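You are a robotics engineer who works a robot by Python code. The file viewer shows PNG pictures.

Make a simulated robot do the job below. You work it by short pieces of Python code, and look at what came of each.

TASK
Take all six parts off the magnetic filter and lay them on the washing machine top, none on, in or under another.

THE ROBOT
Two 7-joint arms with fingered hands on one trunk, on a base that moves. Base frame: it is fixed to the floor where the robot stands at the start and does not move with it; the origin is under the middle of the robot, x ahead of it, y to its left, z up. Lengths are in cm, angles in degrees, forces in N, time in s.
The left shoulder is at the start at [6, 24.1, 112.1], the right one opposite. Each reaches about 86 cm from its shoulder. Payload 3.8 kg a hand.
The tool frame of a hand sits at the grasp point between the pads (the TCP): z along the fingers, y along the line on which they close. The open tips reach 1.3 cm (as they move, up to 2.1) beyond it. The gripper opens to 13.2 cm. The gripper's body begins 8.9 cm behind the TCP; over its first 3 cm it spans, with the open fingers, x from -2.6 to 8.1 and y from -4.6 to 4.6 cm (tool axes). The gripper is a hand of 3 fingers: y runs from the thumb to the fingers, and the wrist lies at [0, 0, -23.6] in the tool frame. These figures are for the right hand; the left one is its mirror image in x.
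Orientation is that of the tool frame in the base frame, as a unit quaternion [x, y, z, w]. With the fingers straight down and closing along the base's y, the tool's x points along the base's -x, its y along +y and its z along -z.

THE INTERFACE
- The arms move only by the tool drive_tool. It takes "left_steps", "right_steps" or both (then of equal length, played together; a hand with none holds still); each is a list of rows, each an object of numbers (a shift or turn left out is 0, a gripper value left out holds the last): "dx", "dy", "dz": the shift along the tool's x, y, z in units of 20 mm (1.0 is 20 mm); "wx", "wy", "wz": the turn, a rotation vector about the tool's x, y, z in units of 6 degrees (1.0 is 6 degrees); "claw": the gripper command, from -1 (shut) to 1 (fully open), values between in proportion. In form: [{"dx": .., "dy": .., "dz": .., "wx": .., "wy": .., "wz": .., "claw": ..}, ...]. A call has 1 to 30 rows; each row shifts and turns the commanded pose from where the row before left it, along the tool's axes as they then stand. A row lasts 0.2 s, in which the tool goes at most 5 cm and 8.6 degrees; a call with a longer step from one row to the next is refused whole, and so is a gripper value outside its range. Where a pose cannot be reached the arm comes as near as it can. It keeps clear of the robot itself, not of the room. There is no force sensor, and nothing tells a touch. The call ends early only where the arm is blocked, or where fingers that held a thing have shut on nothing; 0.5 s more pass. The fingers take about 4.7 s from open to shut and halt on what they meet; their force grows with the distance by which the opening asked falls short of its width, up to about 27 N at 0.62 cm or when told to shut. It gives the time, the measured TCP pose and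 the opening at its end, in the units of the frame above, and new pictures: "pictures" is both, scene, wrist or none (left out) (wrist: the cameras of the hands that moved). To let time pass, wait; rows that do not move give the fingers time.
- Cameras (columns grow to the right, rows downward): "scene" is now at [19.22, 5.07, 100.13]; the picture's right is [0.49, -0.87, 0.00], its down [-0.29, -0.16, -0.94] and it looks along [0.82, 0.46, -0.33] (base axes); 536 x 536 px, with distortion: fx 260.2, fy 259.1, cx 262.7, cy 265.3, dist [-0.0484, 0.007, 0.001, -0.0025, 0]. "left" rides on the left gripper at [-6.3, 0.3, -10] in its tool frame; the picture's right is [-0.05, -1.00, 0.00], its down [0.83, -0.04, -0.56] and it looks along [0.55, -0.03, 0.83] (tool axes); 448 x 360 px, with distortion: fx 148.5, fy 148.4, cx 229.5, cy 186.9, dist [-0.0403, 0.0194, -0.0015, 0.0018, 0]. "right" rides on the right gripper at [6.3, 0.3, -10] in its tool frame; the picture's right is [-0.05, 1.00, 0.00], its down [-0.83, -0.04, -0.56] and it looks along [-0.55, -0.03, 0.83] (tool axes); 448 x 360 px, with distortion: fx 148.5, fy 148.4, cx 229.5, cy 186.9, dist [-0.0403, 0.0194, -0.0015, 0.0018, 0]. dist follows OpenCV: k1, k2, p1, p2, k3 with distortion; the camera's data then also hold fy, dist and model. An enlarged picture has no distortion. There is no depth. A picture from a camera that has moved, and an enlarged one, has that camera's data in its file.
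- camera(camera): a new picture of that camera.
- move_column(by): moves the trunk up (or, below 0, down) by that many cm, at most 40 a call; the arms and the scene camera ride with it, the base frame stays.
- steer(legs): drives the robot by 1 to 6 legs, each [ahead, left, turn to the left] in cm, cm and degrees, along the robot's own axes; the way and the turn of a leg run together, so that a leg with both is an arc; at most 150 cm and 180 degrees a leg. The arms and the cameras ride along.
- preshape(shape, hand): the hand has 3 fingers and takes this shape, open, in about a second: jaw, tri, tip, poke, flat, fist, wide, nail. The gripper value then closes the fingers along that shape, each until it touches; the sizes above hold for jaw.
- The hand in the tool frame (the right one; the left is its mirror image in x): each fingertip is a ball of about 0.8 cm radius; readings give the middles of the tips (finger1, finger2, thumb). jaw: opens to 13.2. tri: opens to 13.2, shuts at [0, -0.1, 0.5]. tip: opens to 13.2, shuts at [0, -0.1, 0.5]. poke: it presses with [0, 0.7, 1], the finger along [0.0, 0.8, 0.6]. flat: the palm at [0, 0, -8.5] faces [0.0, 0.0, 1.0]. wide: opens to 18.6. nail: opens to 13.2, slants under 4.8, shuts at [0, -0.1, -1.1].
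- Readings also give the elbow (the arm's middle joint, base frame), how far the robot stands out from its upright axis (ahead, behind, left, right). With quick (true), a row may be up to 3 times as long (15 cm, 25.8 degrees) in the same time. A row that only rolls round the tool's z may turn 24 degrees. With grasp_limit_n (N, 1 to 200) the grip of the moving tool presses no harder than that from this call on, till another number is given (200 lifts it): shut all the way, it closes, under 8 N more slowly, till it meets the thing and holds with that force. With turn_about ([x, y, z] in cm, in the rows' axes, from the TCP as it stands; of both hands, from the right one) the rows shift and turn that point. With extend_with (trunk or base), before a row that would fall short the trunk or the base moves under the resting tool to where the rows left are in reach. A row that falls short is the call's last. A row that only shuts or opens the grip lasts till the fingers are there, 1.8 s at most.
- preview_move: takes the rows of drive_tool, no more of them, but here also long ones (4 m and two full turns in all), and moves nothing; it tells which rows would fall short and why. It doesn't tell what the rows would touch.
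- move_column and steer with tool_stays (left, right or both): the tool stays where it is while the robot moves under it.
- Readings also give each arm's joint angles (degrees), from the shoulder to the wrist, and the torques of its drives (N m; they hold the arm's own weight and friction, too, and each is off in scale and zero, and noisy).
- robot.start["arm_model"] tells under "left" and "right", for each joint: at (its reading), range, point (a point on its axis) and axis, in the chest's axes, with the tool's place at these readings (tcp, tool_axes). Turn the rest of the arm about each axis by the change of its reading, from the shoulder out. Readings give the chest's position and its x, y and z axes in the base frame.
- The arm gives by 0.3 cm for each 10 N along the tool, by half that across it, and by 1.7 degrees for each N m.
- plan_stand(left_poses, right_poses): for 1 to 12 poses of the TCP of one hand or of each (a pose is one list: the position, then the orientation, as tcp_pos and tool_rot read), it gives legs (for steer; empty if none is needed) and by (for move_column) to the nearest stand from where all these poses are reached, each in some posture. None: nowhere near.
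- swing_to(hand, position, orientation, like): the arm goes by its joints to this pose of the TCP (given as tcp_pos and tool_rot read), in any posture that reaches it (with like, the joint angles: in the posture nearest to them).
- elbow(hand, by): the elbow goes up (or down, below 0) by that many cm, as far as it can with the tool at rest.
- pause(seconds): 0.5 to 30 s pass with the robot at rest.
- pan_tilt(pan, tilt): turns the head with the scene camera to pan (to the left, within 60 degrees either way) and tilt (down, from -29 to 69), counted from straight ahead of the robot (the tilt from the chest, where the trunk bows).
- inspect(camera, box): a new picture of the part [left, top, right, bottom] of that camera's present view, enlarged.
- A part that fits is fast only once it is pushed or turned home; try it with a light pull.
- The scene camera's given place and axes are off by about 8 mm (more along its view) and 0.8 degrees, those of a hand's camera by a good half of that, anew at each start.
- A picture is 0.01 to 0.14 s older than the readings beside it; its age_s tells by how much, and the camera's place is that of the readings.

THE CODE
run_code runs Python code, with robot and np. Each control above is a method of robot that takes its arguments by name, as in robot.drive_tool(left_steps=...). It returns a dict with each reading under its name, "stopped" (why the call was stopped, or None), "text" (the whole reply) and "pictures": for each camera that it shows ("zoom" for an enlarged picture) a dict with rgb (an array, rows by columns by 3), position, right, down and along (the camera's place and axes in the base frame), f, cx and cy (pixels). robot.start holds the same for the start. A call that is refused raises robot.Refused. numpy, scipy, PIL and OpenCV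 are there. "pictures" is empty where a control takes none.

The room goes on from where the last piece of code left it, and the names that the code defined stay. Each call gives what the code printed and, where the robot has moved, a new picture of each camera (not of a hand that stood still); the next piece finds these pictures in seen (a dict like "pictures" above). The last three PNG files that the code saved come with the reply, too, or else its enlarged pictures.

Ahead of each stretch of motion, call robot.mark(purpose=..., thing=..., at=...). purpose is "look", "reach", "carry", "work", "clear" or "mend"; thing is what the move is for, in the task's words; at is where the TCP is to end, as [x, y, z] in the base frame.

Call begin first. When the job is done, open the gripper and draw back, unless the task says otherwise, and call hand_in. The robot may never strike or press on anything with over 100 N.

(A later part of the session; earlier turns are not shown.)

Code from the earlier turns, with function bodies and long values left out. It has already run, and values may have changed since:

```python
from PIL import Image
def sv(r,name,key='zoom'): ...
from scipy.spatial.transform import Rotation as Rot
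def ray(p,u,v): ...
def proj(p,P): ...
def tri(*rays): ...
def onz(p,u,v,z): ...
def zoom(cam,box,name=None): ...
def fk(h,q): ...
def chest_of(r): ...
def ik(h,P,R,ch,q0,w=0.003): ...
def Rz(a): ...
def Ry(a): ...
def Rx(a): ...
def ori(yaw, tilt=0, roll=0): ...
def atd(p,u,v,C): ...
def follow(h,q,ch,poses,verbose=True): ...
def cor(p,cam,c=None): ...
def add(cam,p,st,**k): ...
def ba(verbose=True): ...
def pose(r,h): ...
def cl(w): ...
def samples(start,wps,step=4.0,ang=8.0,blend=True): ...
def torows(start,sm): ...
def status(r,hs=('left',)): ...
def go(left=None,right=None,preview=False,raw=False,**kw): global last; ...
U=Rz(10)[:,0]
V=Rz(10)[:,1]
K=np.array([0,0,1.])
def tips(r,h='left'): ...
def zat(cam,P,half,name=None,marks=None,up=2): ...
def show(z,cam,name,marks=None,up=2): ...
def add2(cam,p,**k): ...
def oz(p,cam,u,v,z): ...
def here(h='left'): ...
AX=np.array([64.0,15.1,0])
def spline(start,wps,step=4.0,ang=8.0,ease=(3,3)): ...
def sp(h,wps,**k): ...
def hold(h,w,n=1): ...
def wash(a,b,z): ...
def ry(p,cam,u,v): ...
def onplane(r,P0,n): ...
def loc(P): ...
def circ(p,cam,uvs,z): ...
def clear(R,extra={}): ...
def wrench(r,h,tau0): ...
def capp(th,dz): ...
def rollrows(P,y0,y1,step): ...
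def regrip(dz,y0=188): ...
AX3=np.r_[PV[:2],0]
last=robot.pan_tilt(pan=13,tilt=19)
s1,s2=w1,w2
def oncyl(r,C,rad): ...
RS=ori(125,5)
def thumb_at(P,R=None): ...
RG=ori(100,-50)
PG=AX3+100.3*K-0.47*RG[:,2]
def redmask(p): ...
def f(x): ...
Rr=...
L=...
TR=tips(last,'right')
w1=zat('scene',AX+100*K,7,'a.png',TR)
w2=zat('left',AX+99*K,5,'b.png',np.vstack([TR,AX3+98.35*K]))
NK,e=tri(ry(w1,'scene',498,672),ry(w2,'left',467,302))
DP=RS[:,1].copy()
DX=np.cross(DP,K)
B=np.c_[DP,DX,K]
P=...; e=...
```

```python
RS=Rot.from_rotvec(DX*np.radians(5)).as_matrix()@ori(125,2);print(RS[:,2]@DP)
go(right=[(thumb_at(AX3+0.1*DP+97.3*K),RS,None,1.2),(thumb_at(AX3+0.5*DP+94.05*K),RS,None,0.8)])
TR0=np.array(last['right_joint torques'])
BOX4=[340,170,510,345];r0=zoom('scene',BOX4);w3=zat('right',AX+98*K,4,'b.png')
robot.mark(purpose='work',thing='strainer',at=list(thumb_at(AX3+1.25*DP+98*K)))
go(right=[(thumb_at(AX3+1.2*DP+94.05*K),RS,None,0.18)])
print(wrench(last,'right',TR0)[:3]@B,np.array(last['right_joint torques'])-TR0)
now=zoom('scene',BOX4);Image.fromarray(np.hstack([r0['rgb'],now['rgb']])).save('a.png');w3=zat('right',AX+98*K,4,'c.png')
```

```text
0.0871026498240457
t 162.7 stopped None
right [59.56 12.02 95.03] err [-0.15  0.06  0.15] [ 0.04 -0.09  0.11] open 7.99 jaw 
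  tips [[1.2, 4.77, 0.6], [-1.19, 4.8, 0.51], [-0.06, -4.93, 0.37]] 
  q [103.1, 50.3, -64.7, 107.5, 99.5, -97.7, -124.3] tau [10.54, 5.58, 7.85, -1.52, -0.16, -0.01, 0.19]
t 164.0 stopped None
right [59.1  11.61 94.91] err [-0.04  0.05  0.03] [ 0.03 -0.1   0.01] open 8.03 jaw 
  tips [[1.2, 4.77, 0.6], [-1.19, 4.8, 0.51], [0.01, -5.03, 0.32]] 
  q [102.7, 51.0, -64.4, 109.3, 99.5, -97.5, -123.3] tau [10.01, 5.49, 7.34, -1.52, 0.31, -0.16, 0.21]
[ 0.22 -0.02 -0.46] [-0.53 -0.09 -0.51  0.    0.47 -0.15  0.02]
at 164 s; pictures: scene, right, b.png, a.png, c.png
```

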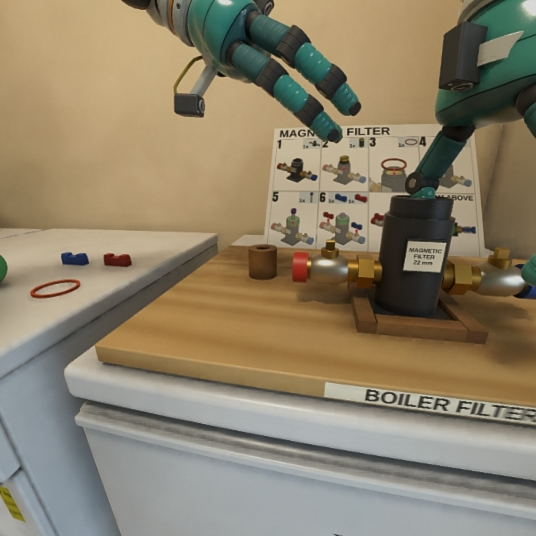

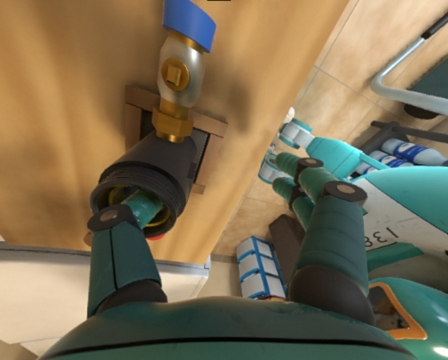

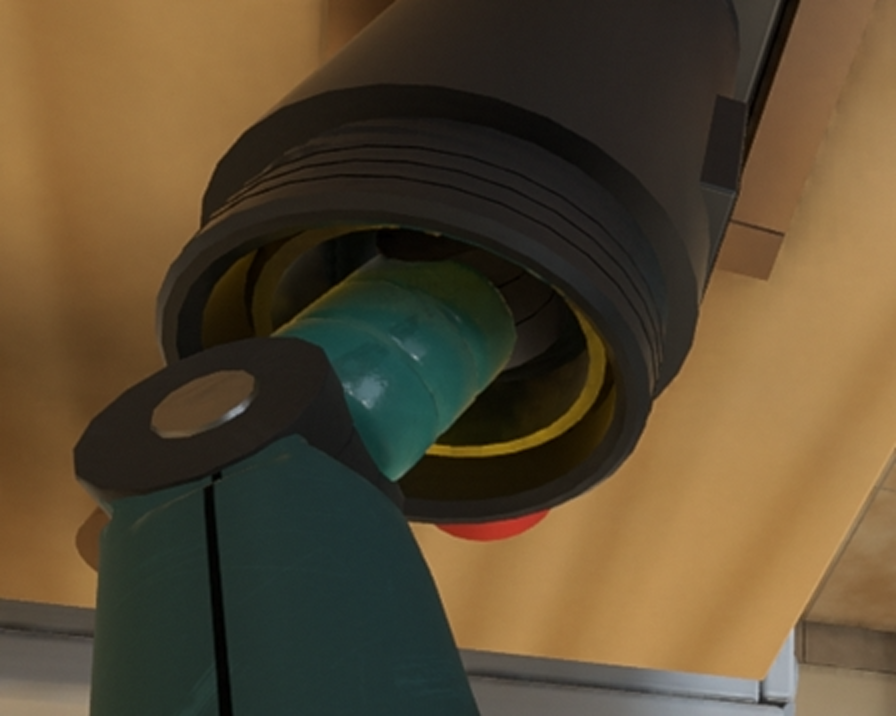

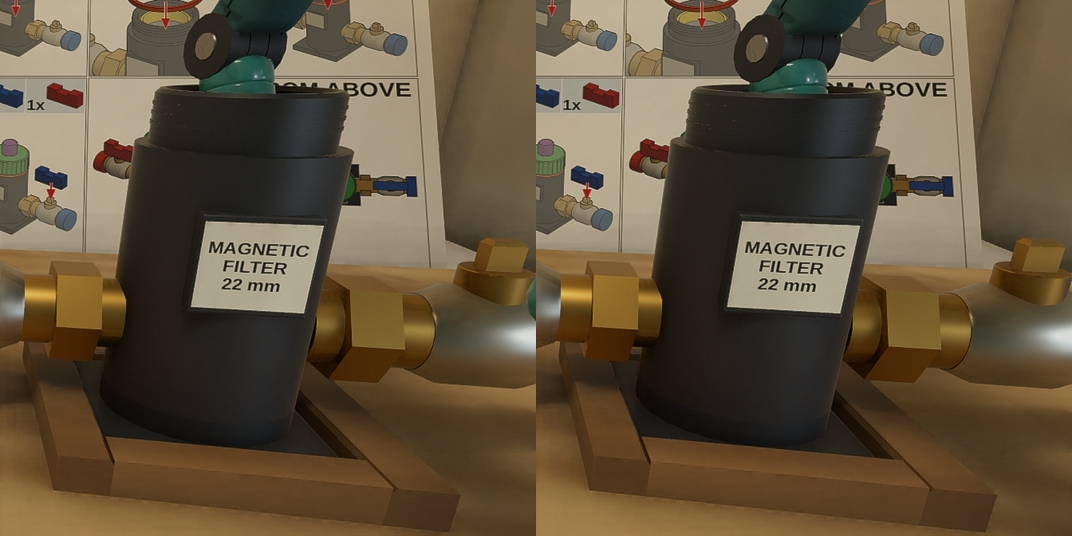

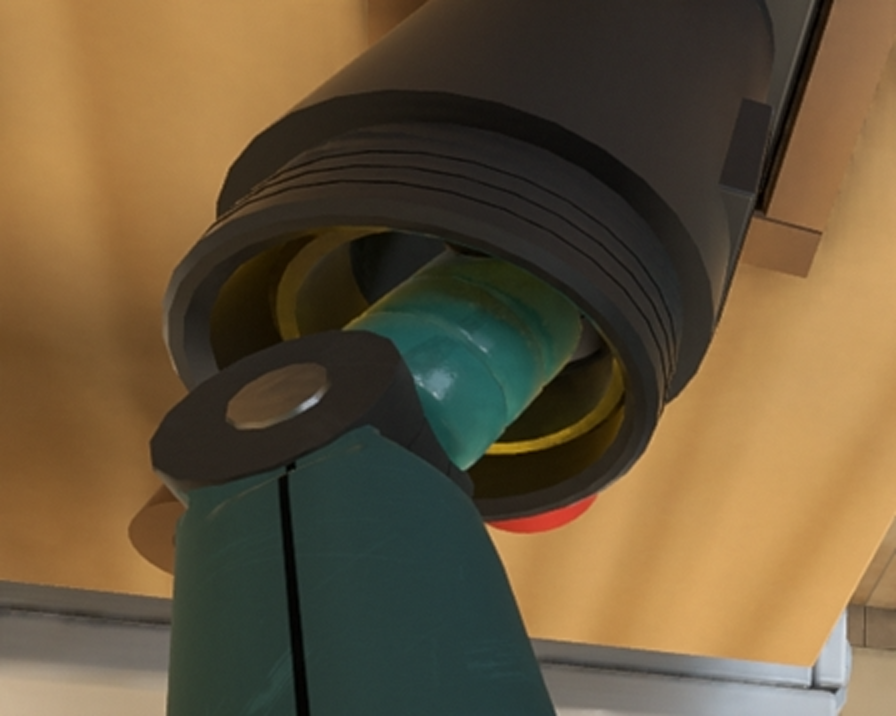

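```python
go(right=[(thumb_at(AX3+1.28*DP+94.2*K),RS,None),(thumb_at(AX3+1.28*DP+96.2*K),RS,None,0.4)])
print(np.array(last['right_joint torques'])-TR0)
now=zoom('scene',BOX4);Image.fromarray(np.hstack([r0['rgb'],now['rgb']])).save('a.png');w3=zat('right',AX+99*K,4,'c.png');w2=zat('left',AX+99*K,5,'b.png')
```

```text
t 165.7 stopped None
right [59.08 11.65 97.06] err [0.01 0.14 0.03] [-0.06 -0.04  0.11] open 8.03 jaw 
  tips [[1.2, 4.77, 0.6], [-1.19, 4.8, 0.51], [0.0, -4.86, 0.55]] 
  q [104.6, 51.3, -63.0, 108.5, 101.9, -99.4, -123.3] tau [10.65, 4.86, 7.74, -1.59, 0.43, -0.29, 0.17]
[ 0.11 -0.72 -0.11 -0.07  0.59 -0.28 -0.02]
at 166 s; pictures: scene, right, a.png, c.png, b.png
```

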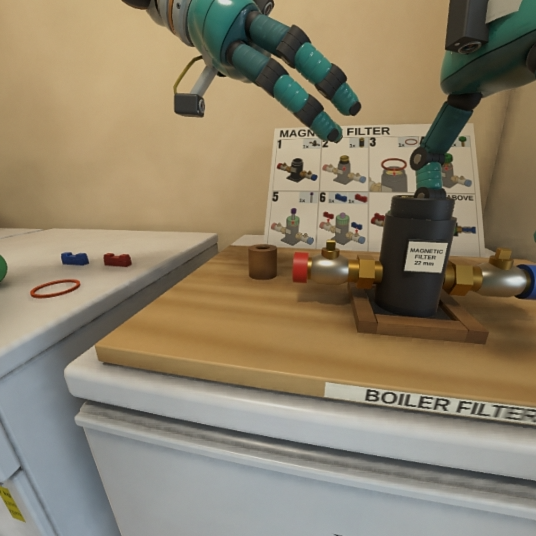

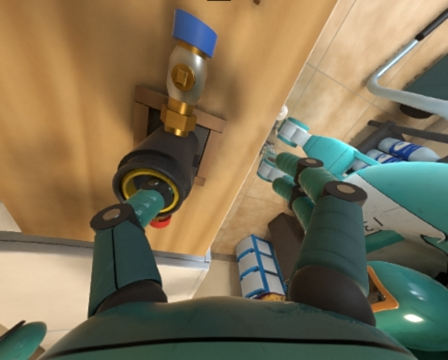

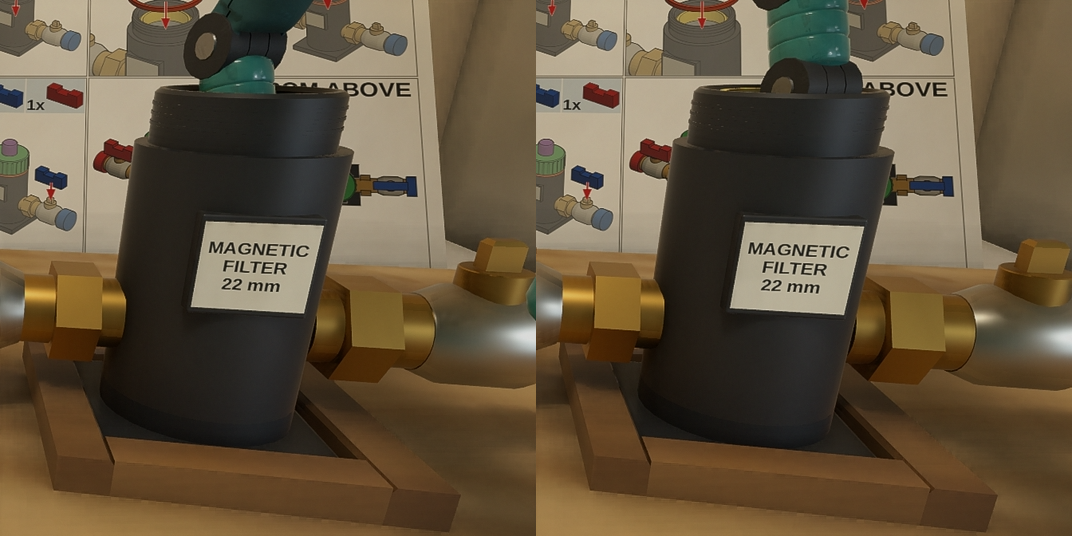

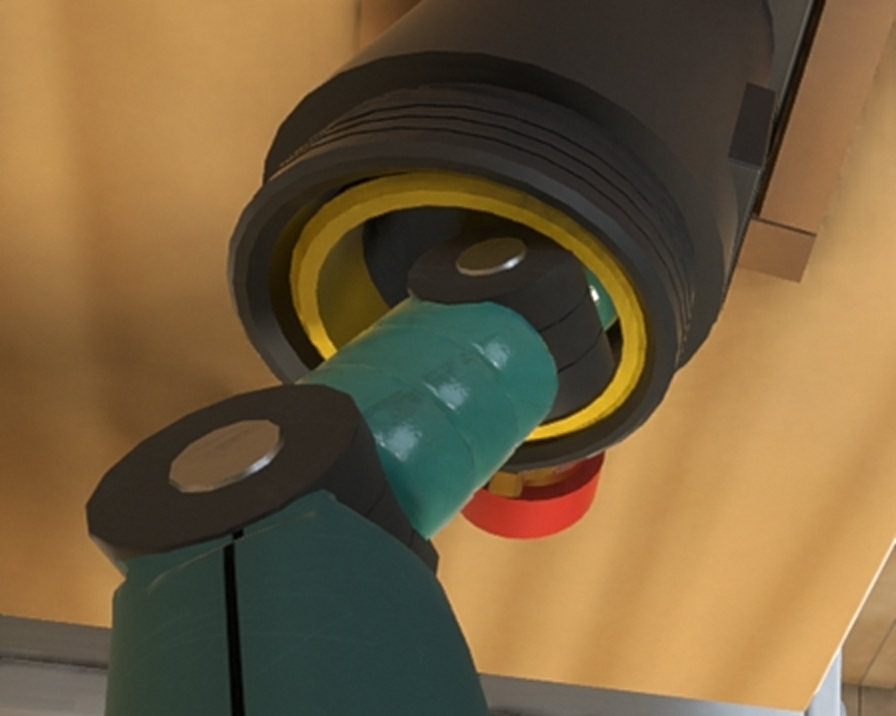

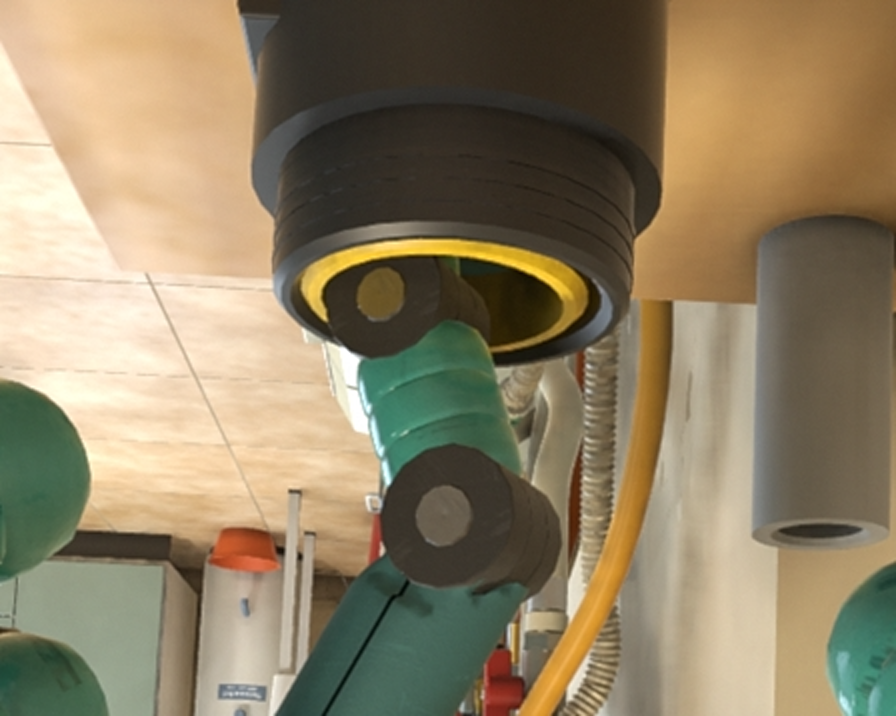

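```python
def hd(a): return Rz(a)[:,0]
CS=AX3+0.08*DP;dTH=np.array([0,np.sin(np.radians(9.5)),np.cos(np.radians(9.5))])
RW=ori(120,39);d=RW@dTH;H=np.degrees(np.arctan2(d[1],d[0]));print(H,np.degrees(np.arccos(-d[2])))
rv=Rot.from_matrix(RW@RS.T).as_rotvec();Rr=[]
ss=[.06,.17,.3,.43,.56,.68,.79,.88,.95,1]
for s in ss:
    R=Rot.from_rotvec(rv*s).as_matrix()@RS;a=215+(H-215)*min(1,s/.85)
    Rr.append([thumb_at(CS+1.2*hd(a)+96.2*K,R),R,None])
go(right=Rr,raw=True,preview=True)
go(right=Rr,raw=True)
w1=zat('scene',AX+98*K,6,'a.png');w3=zat('right',AX+99*K,4,'c.png');w2=zat('left',AX+99*K,4,'b.png')
```

```text
134.89093604512564 39.96045807057502
10 rows every row is in reach
right fingertips at the last pose, as now bent (base frame): [[55.1, 10.3, 95.3], [54.2, 11.8, 96.9], [63.0, 15.9, 96.1]]
t 168.0 stopped None
right [59.02 12.91 96.5 ] err [-0.03 -0.26 -0.01] [-0.46 -0.1  -0.36] open 7.96 jaw 
  tips [[1.2, 4.77, 0.6], [-1.19, 4.8, 0.51], [0.05, -4.79, 0.42]] 
  q [81.8, 62.7, -47.6, 109.3, 114.4, -75.5, -138.0] tau [10.15, 5.39, 8.48, 0.13, 1.27, 0.83, 0.05]
at 168 s; pictures: scene, right, a.png, c.png, b.png
```

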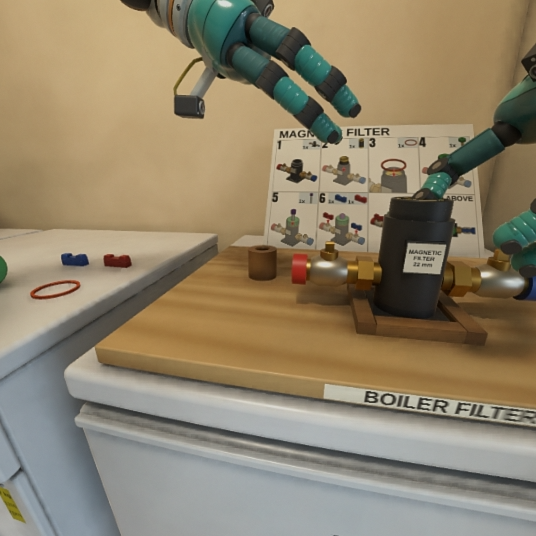

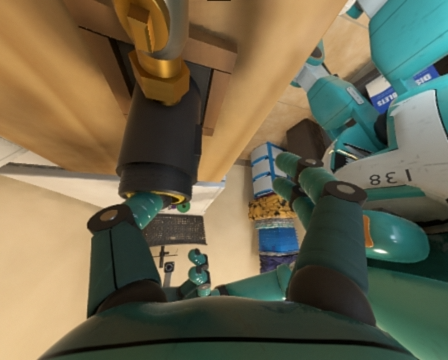

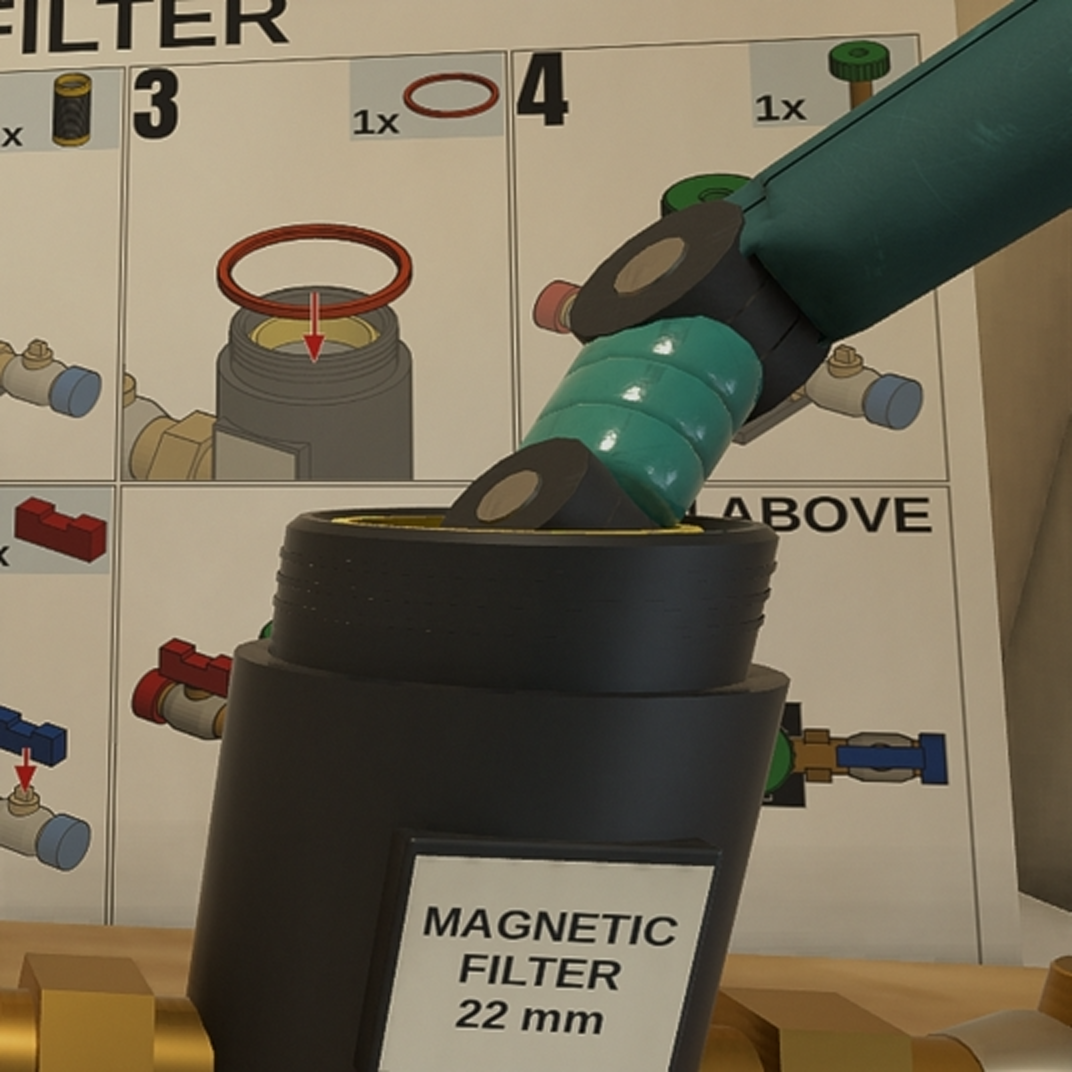

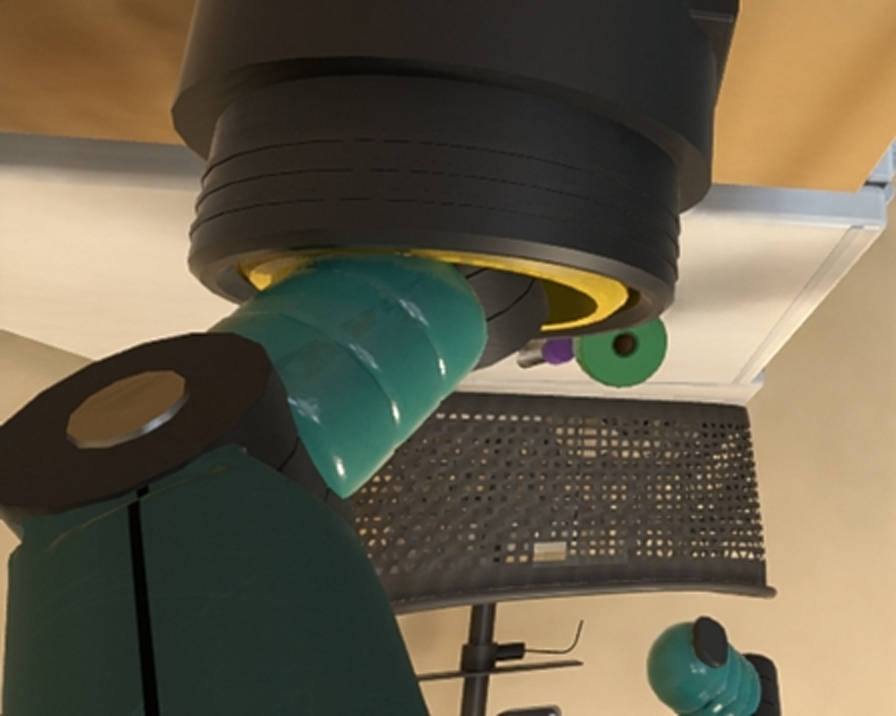

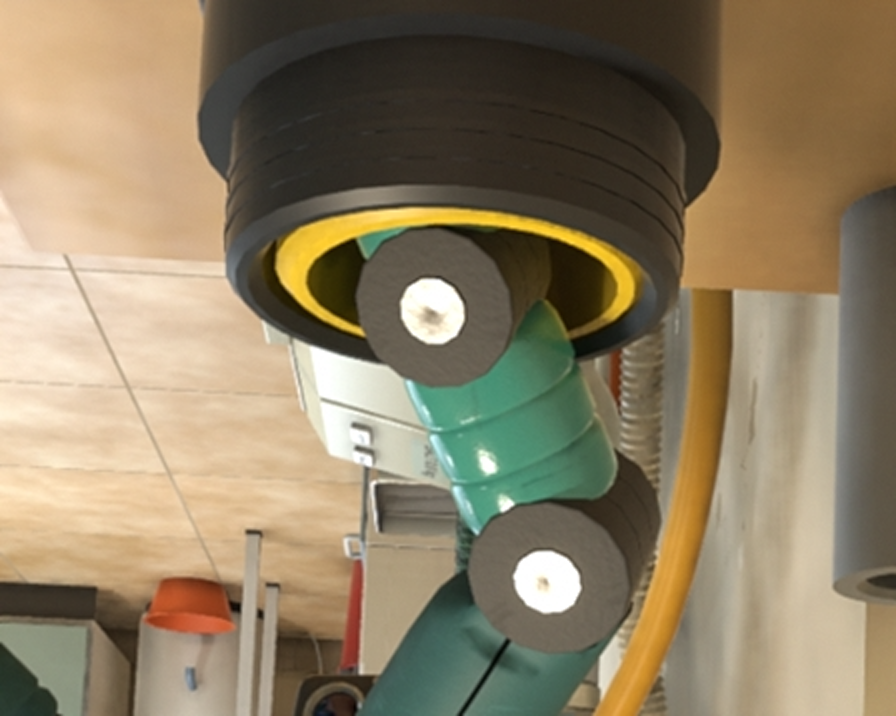

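```python
RW=ori(120,42.5)
go(right=[(thumb_at(CS+1.15*hd(H)+96.25*K,RW),RW,None),(thumb_at(CS+1.1*hd(H)+97.2*K,RW),RW,None,0.32)])
w1=zat('scene',AX+98*K,6,'a.png');w3=zat('right',AX+99*K,4,'c.png');w2=zat('left',AX+99*K,4,'b.png')
```

```text
t 169.4 stopped None
right [59.08 13.01 97.47] err [-0.05 -0.08 -0.02] [-0.1  -0.04 -0.11] open 8.08 jaw 
  tips [[1.2, 4.77, 0.6], [-1.19, 4.8, 0.51], [0.09, -4.97, 0.37]] 
  q [80.7, 63.7, -46.6, 108.5, 118.0, -74.0, -140.7] tau [9.85, 5.79, 8.47, -0.5, 1.07, 0.61, 0.03]
at 169 s; pictures: scene, right, a.png, c.png, b.png
```

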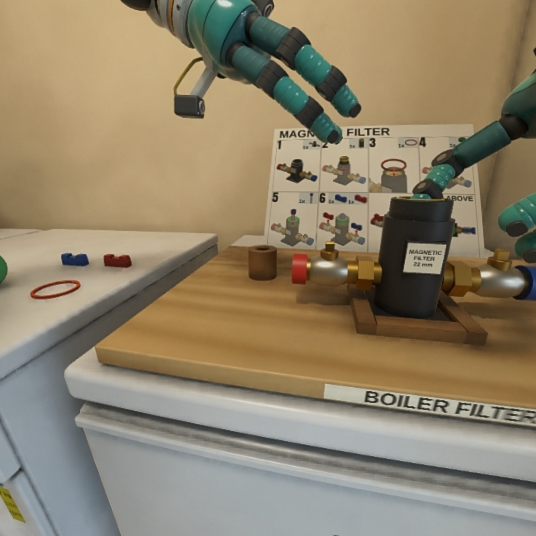

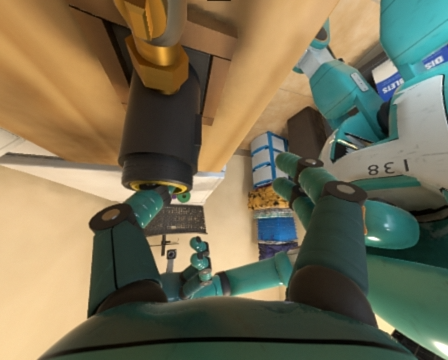

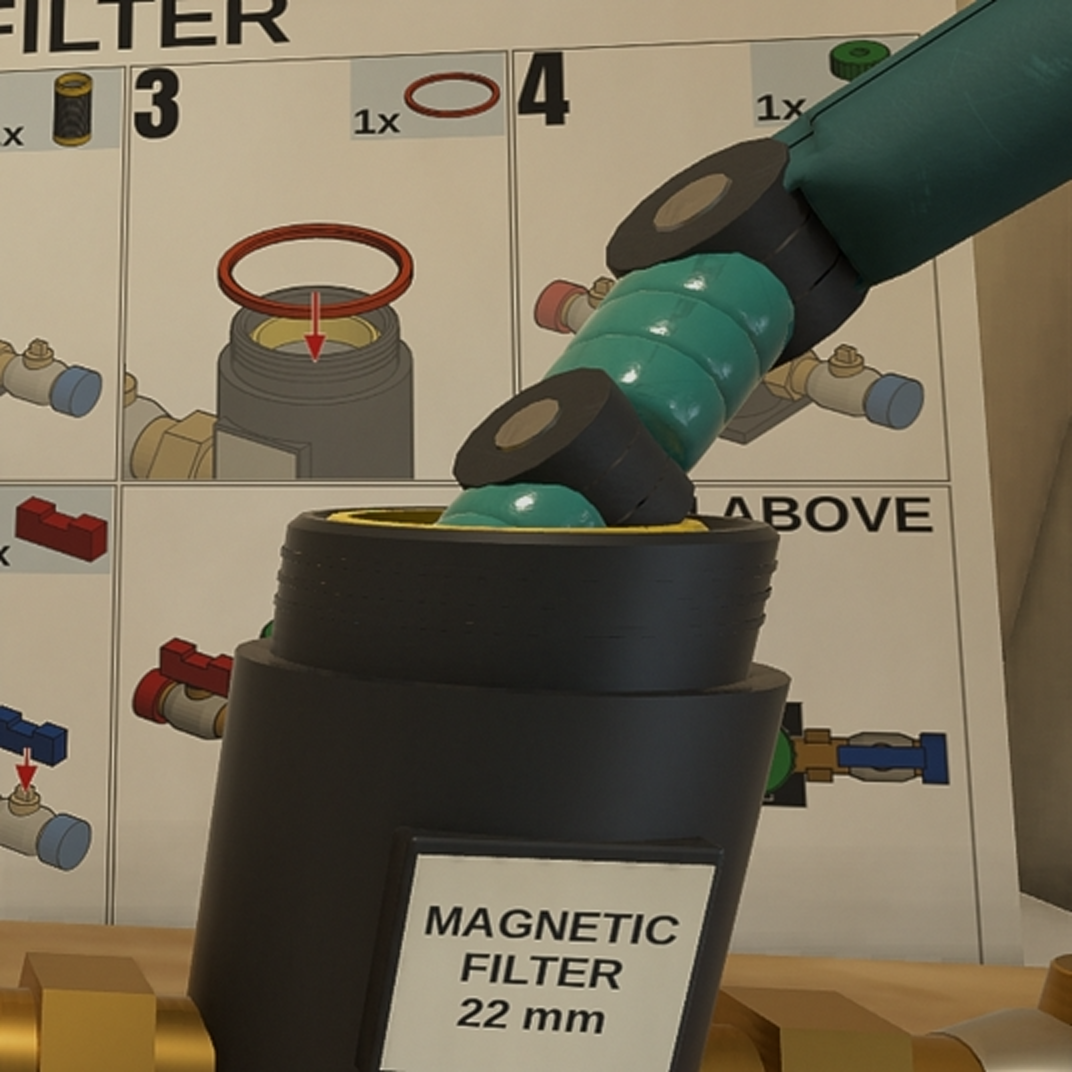

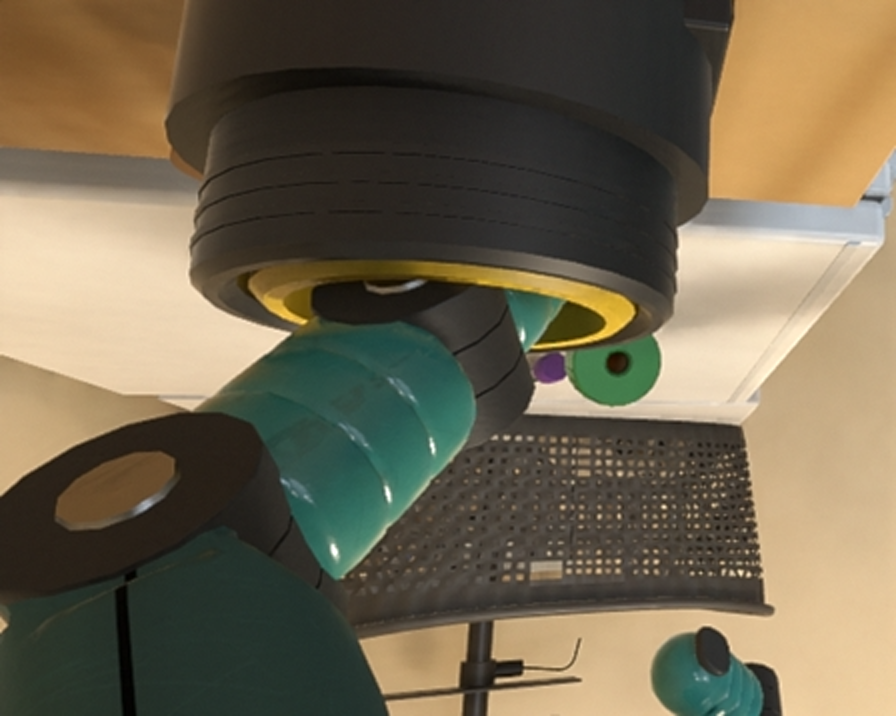

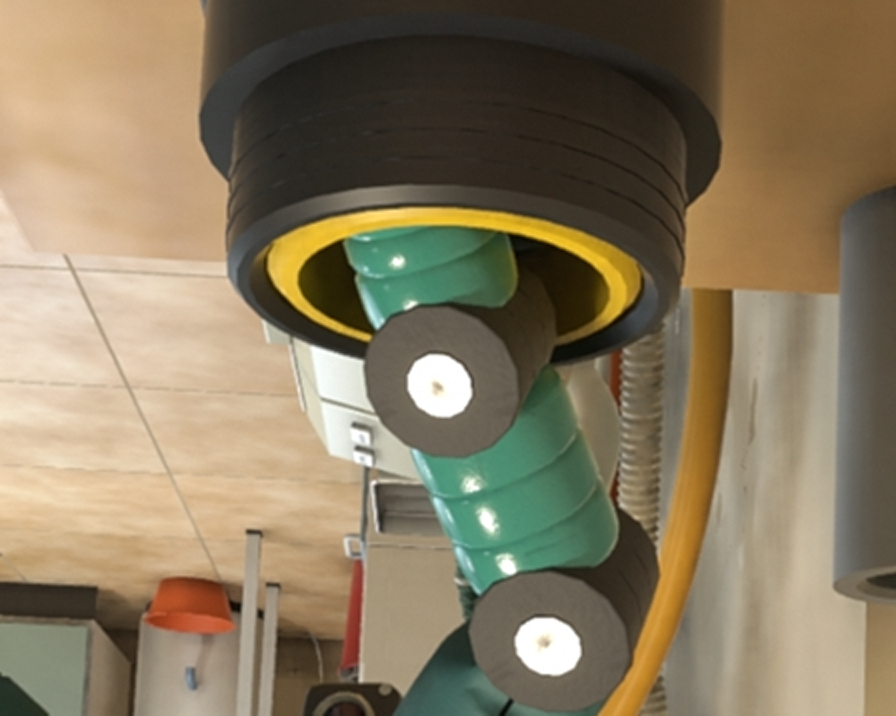

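```python
def wedge(t,r,z):
    R=ori(122,t);return (thumb_at(CS+r*hd(H)+z*K,R),R,None)
BOX5=[385,170,460,225]
def look(prev=None):
    a=zoom('scene',BOX5);b=zoom('left',LB);c=zoom('right',RBX)
    show(a,'scene','a.png');show(b,'left','b.png');show(c,'right','c.png');return a,b,c
u,v=proj(cor(robot.camera(camera='left')['pictures']['left'],'left'),AX3+99*K)[0];LB=[u-33,v-26,u+33,v+26];RBX=[95,135,220,235]
go(right=[wedge(t,1.12,97.15) for t in (45,48,51,54)])
_=look()
```

```text
t 170.6 stopped None
right [59.38 12.86 97.42] err [ 0.14 -0.05  0.03] [-0.14 -0.32 -0.18] open 8.03 jaw 
  tips [[1.2, 4.77, 0.6], [-1.19, 4.8, 0.51], [-0.01, -4.85, 0.42]] 
  q [73.2, 62.3, -41.9, 103.7, 125.8, -73.5, -151.5] tau [9.26, 6.63, 7.9, 0.62, 1.44, 0.42, 0.06]
at 171 s; pictures: scene, right, a.png, b.png, c.png
```

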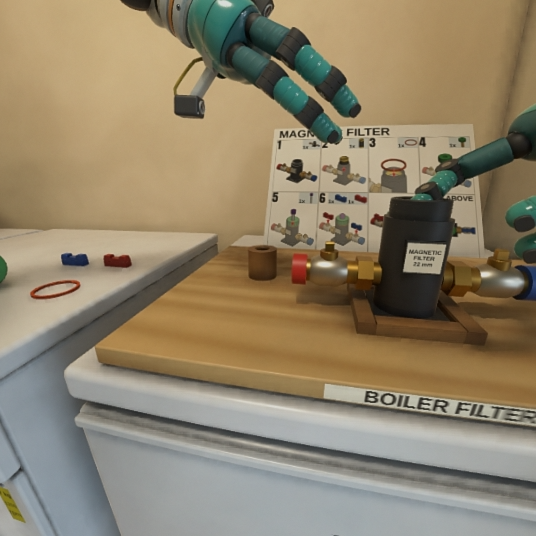

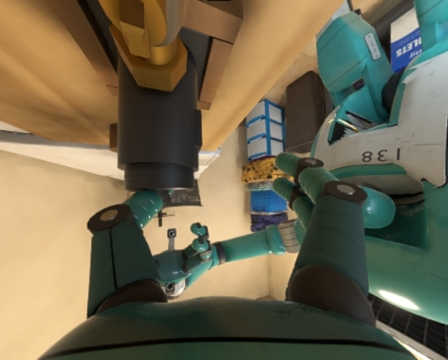

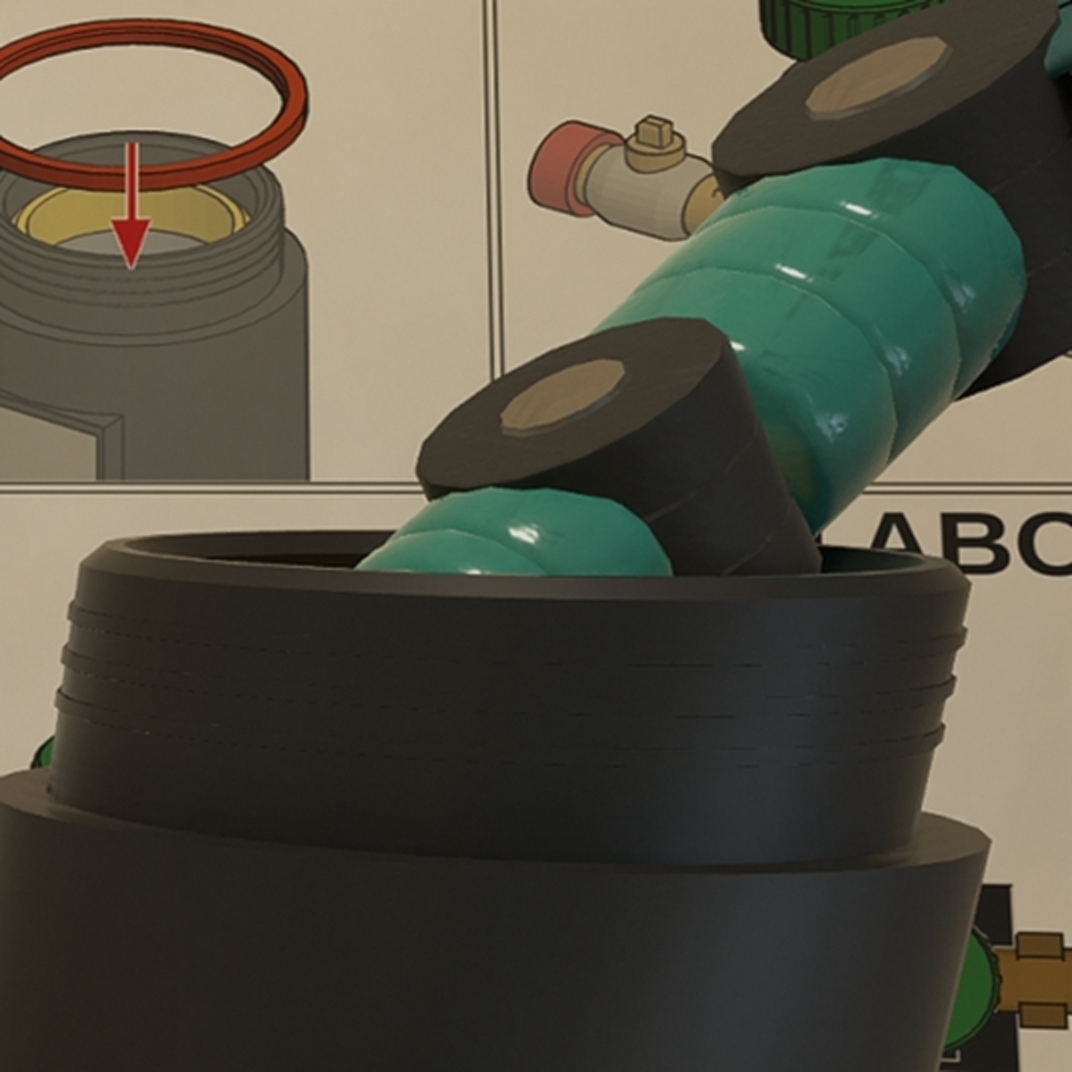

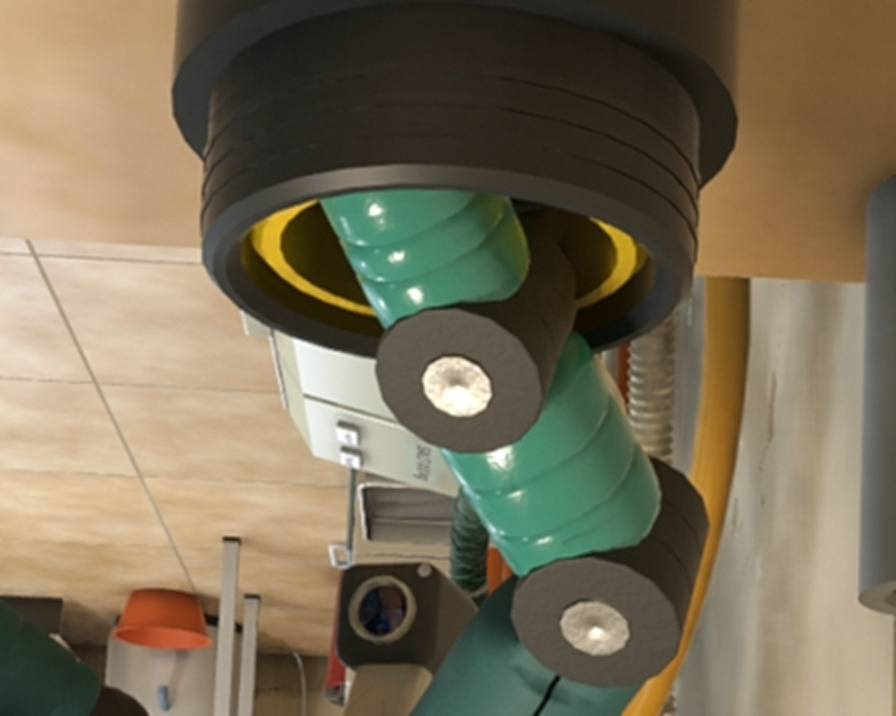

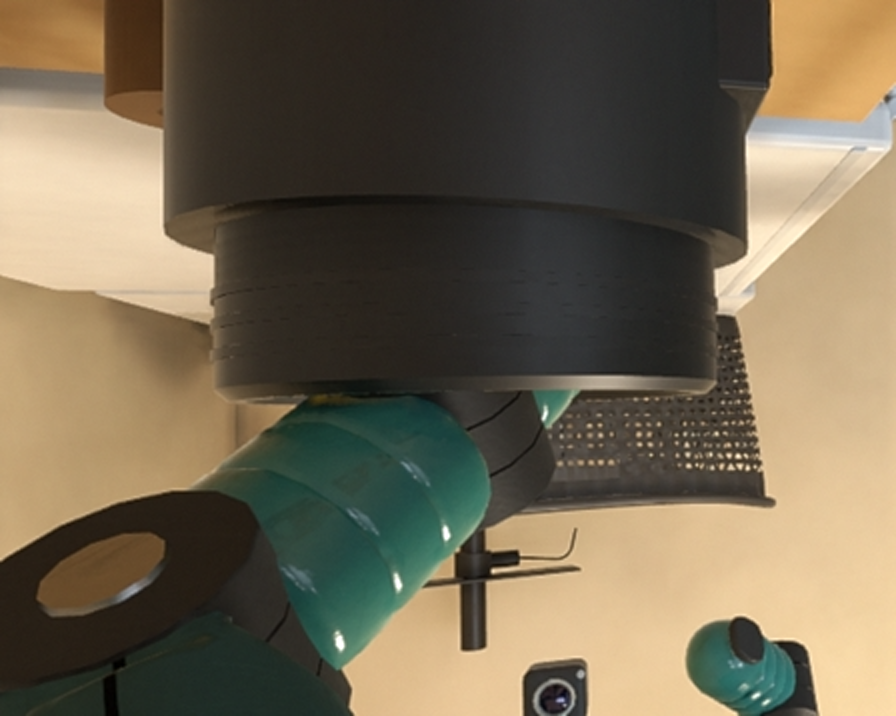

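```python
def farcyl(r,C,rad):
    o,d=r;a=d[:2]@d[:2];m=o[:2]-C[:2];b=m@d[:2];c=m@m-rad**2
    return o+d*(-b+np.sqrt(b*b-a*c))/a
print('band',farcyl(ry(s2,'left',455,246),AX+.05*U,1.73),farcyl(ry(s2,'left',455,224),AX+.05*U,1.73))
def RU(a): return Rot.from_rotvec(U*np.radians(a)).as_matrix()
R2R=RU(10)@ori(125);R2L=RU(-10)@ori(75);print(R2R[:,2]@V,R2L[:,2]@V)
THR=np.array([0,-4.9,.4]);THL=np.array([0,-4.0,.4])
for gap in (0.9,2.0):
    go(right=[(CS-gap*V+101*K-R2R@THR,R2R,None),(CS-gap*V+97*K-R2R@THR,R2R,None)],left=[(CS+4*V+103*K-R2L@THL,R2L,None,1),(CS+gap*V+97*K-R2L@THL,R2L,None)],preview=True)
THX=np.array([0,-6.9,.4]);gap=.9
go(right=[(CS-gap*V+101*K-R2R@THX,R2R,12),(CS-gap*V+97*K-R2R@THX,R2R,None)],left=[(CS+4*V+103*K-R2L@THX,R2L,12,1),(CS+gap*V+97*K-R2L@THX,R2L,None)],preview=True);
```

```text
band [64.52 13.44 89.73] [64.52 13.44 88.6 ]
0.17364817766693033 -0.17364817766693036
8 rows every row is in reach
left fingertips at the last pose, as now bent (base frame): [[56.6, 19.0, 96.1], [55.9, 16.7, 96.5], [63.9, 15.9, 96.9]]
right fingertips at the last pose, as now bent (base frame): [[56.8, 7.7, 95.9], [55.5, 9.6, 96.4], [64.1, 14.1, 97.0]]
8 rows every row is in reach
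left fingertips at the last pose, as now bent (base frame): [[56.5, 20.0, 96.1], [55.7, 17.8, 96.4], [63.7, 17.0, 96.9]]
right fingertips at the last pose, as now bent (base frame): [[57.0, 6.6, 95.9], [55.6, 8.5, 96.4], [64.3, 13.0, 97.0]]
9 rows every row is in reach
left fingertips at the last pose, as now bent (base frame): [[53.8, 19.7, 95.9], [53.1, 17.4, 96.3], [61.0, 16.6, 96.7]]
right fingertips at the last pose, as now bent (base frame): [[55.2, 6.5, 95.8], [53.8, 8.5, 96.2], [62.4, 13.0, 96.9]]
at 171 s; pictures: scene
```

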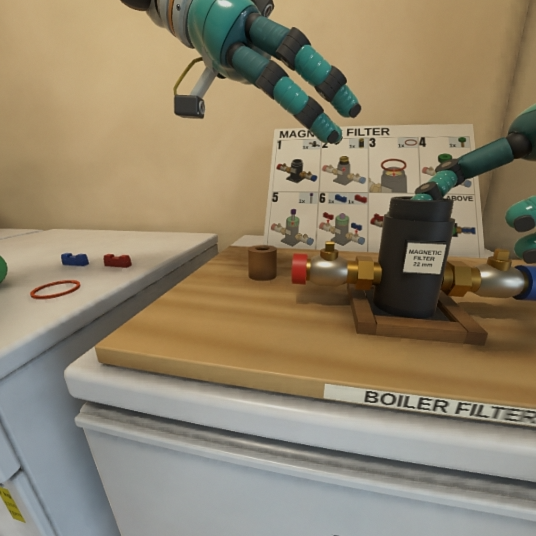

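```python
robot.mark(purpose='mend',thing='strainer',at=list(CS+0.9*V+97.1*K-R2L@THX))
Rm=ori(122,36)
Rr=sp('right',[(thumb_at(CS+0.3*hd(H)+98.6*K,ori(122,46)),ori(122,46),None),(thumb_at(CS-0.5*V+100.3*K,Rm),Rm,None),(CS-1.0*V+99.7*K-R2R@THX,R2R,12)],step=1.0,ang=3.6,ease=(1.5,2))
L=sp('left',[(CS+6*V+102*K-ori(82,-22)@THX,ori(82,-22),12),(CS+1.7*V+99.7*K-R2L@THX,R2L,None)],step=1.0,ang=3.6,ease=(1.5,2))
print(len(L),len(Rr))
go(left=L,right=Rr,raw=True)
mk=np.vstack([tips(last)[2],tips(last,'right')[2]])
w1=zat('scene',AX+100*K,5,'a.png',mk);w2=zat('left',AX+99*K,4,'b.png',mk);w3=zat('right',AX+99*K,4,'c.png',mk)
```

```text
16 14
t 174.3 stopped None
left [57.  18.5 99.6] err [-0.07  0.01  0.01] [0.04 0.01 0.07] open 11.96 tip 
  tips [[-1.18, 6.82, 0.48], [1.21, 6.77, 0.49], [-0.03, -6.87, 0.37]] 
  q [140.9, 49.3, -103.3, 109.6, -58.4, 59.7, 52.6] tau [17.97, 6.07, 4.01, -1.23, -0.01, -0.14, -0.09]
right [58.54 10.06 99.74] err [-0.02  0.03  0.15] [-0.02  0.01 -0.14] open 11.96 jaw 
  tips [[1.28, 6.7, 0.61], [-1.17, 6.84, 0.49], [0.02, -6.93, 0.48]] 
  q [101.1, 61.4, -56.1, 118.0, 102.7, -91.8, -123.9] tau [8.94, 5.73, 7.39, -2.52, -0.22, 0.13, 0.16]
at 174 s; pictures: scene, right, left, a.png, b.png, c.png
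```

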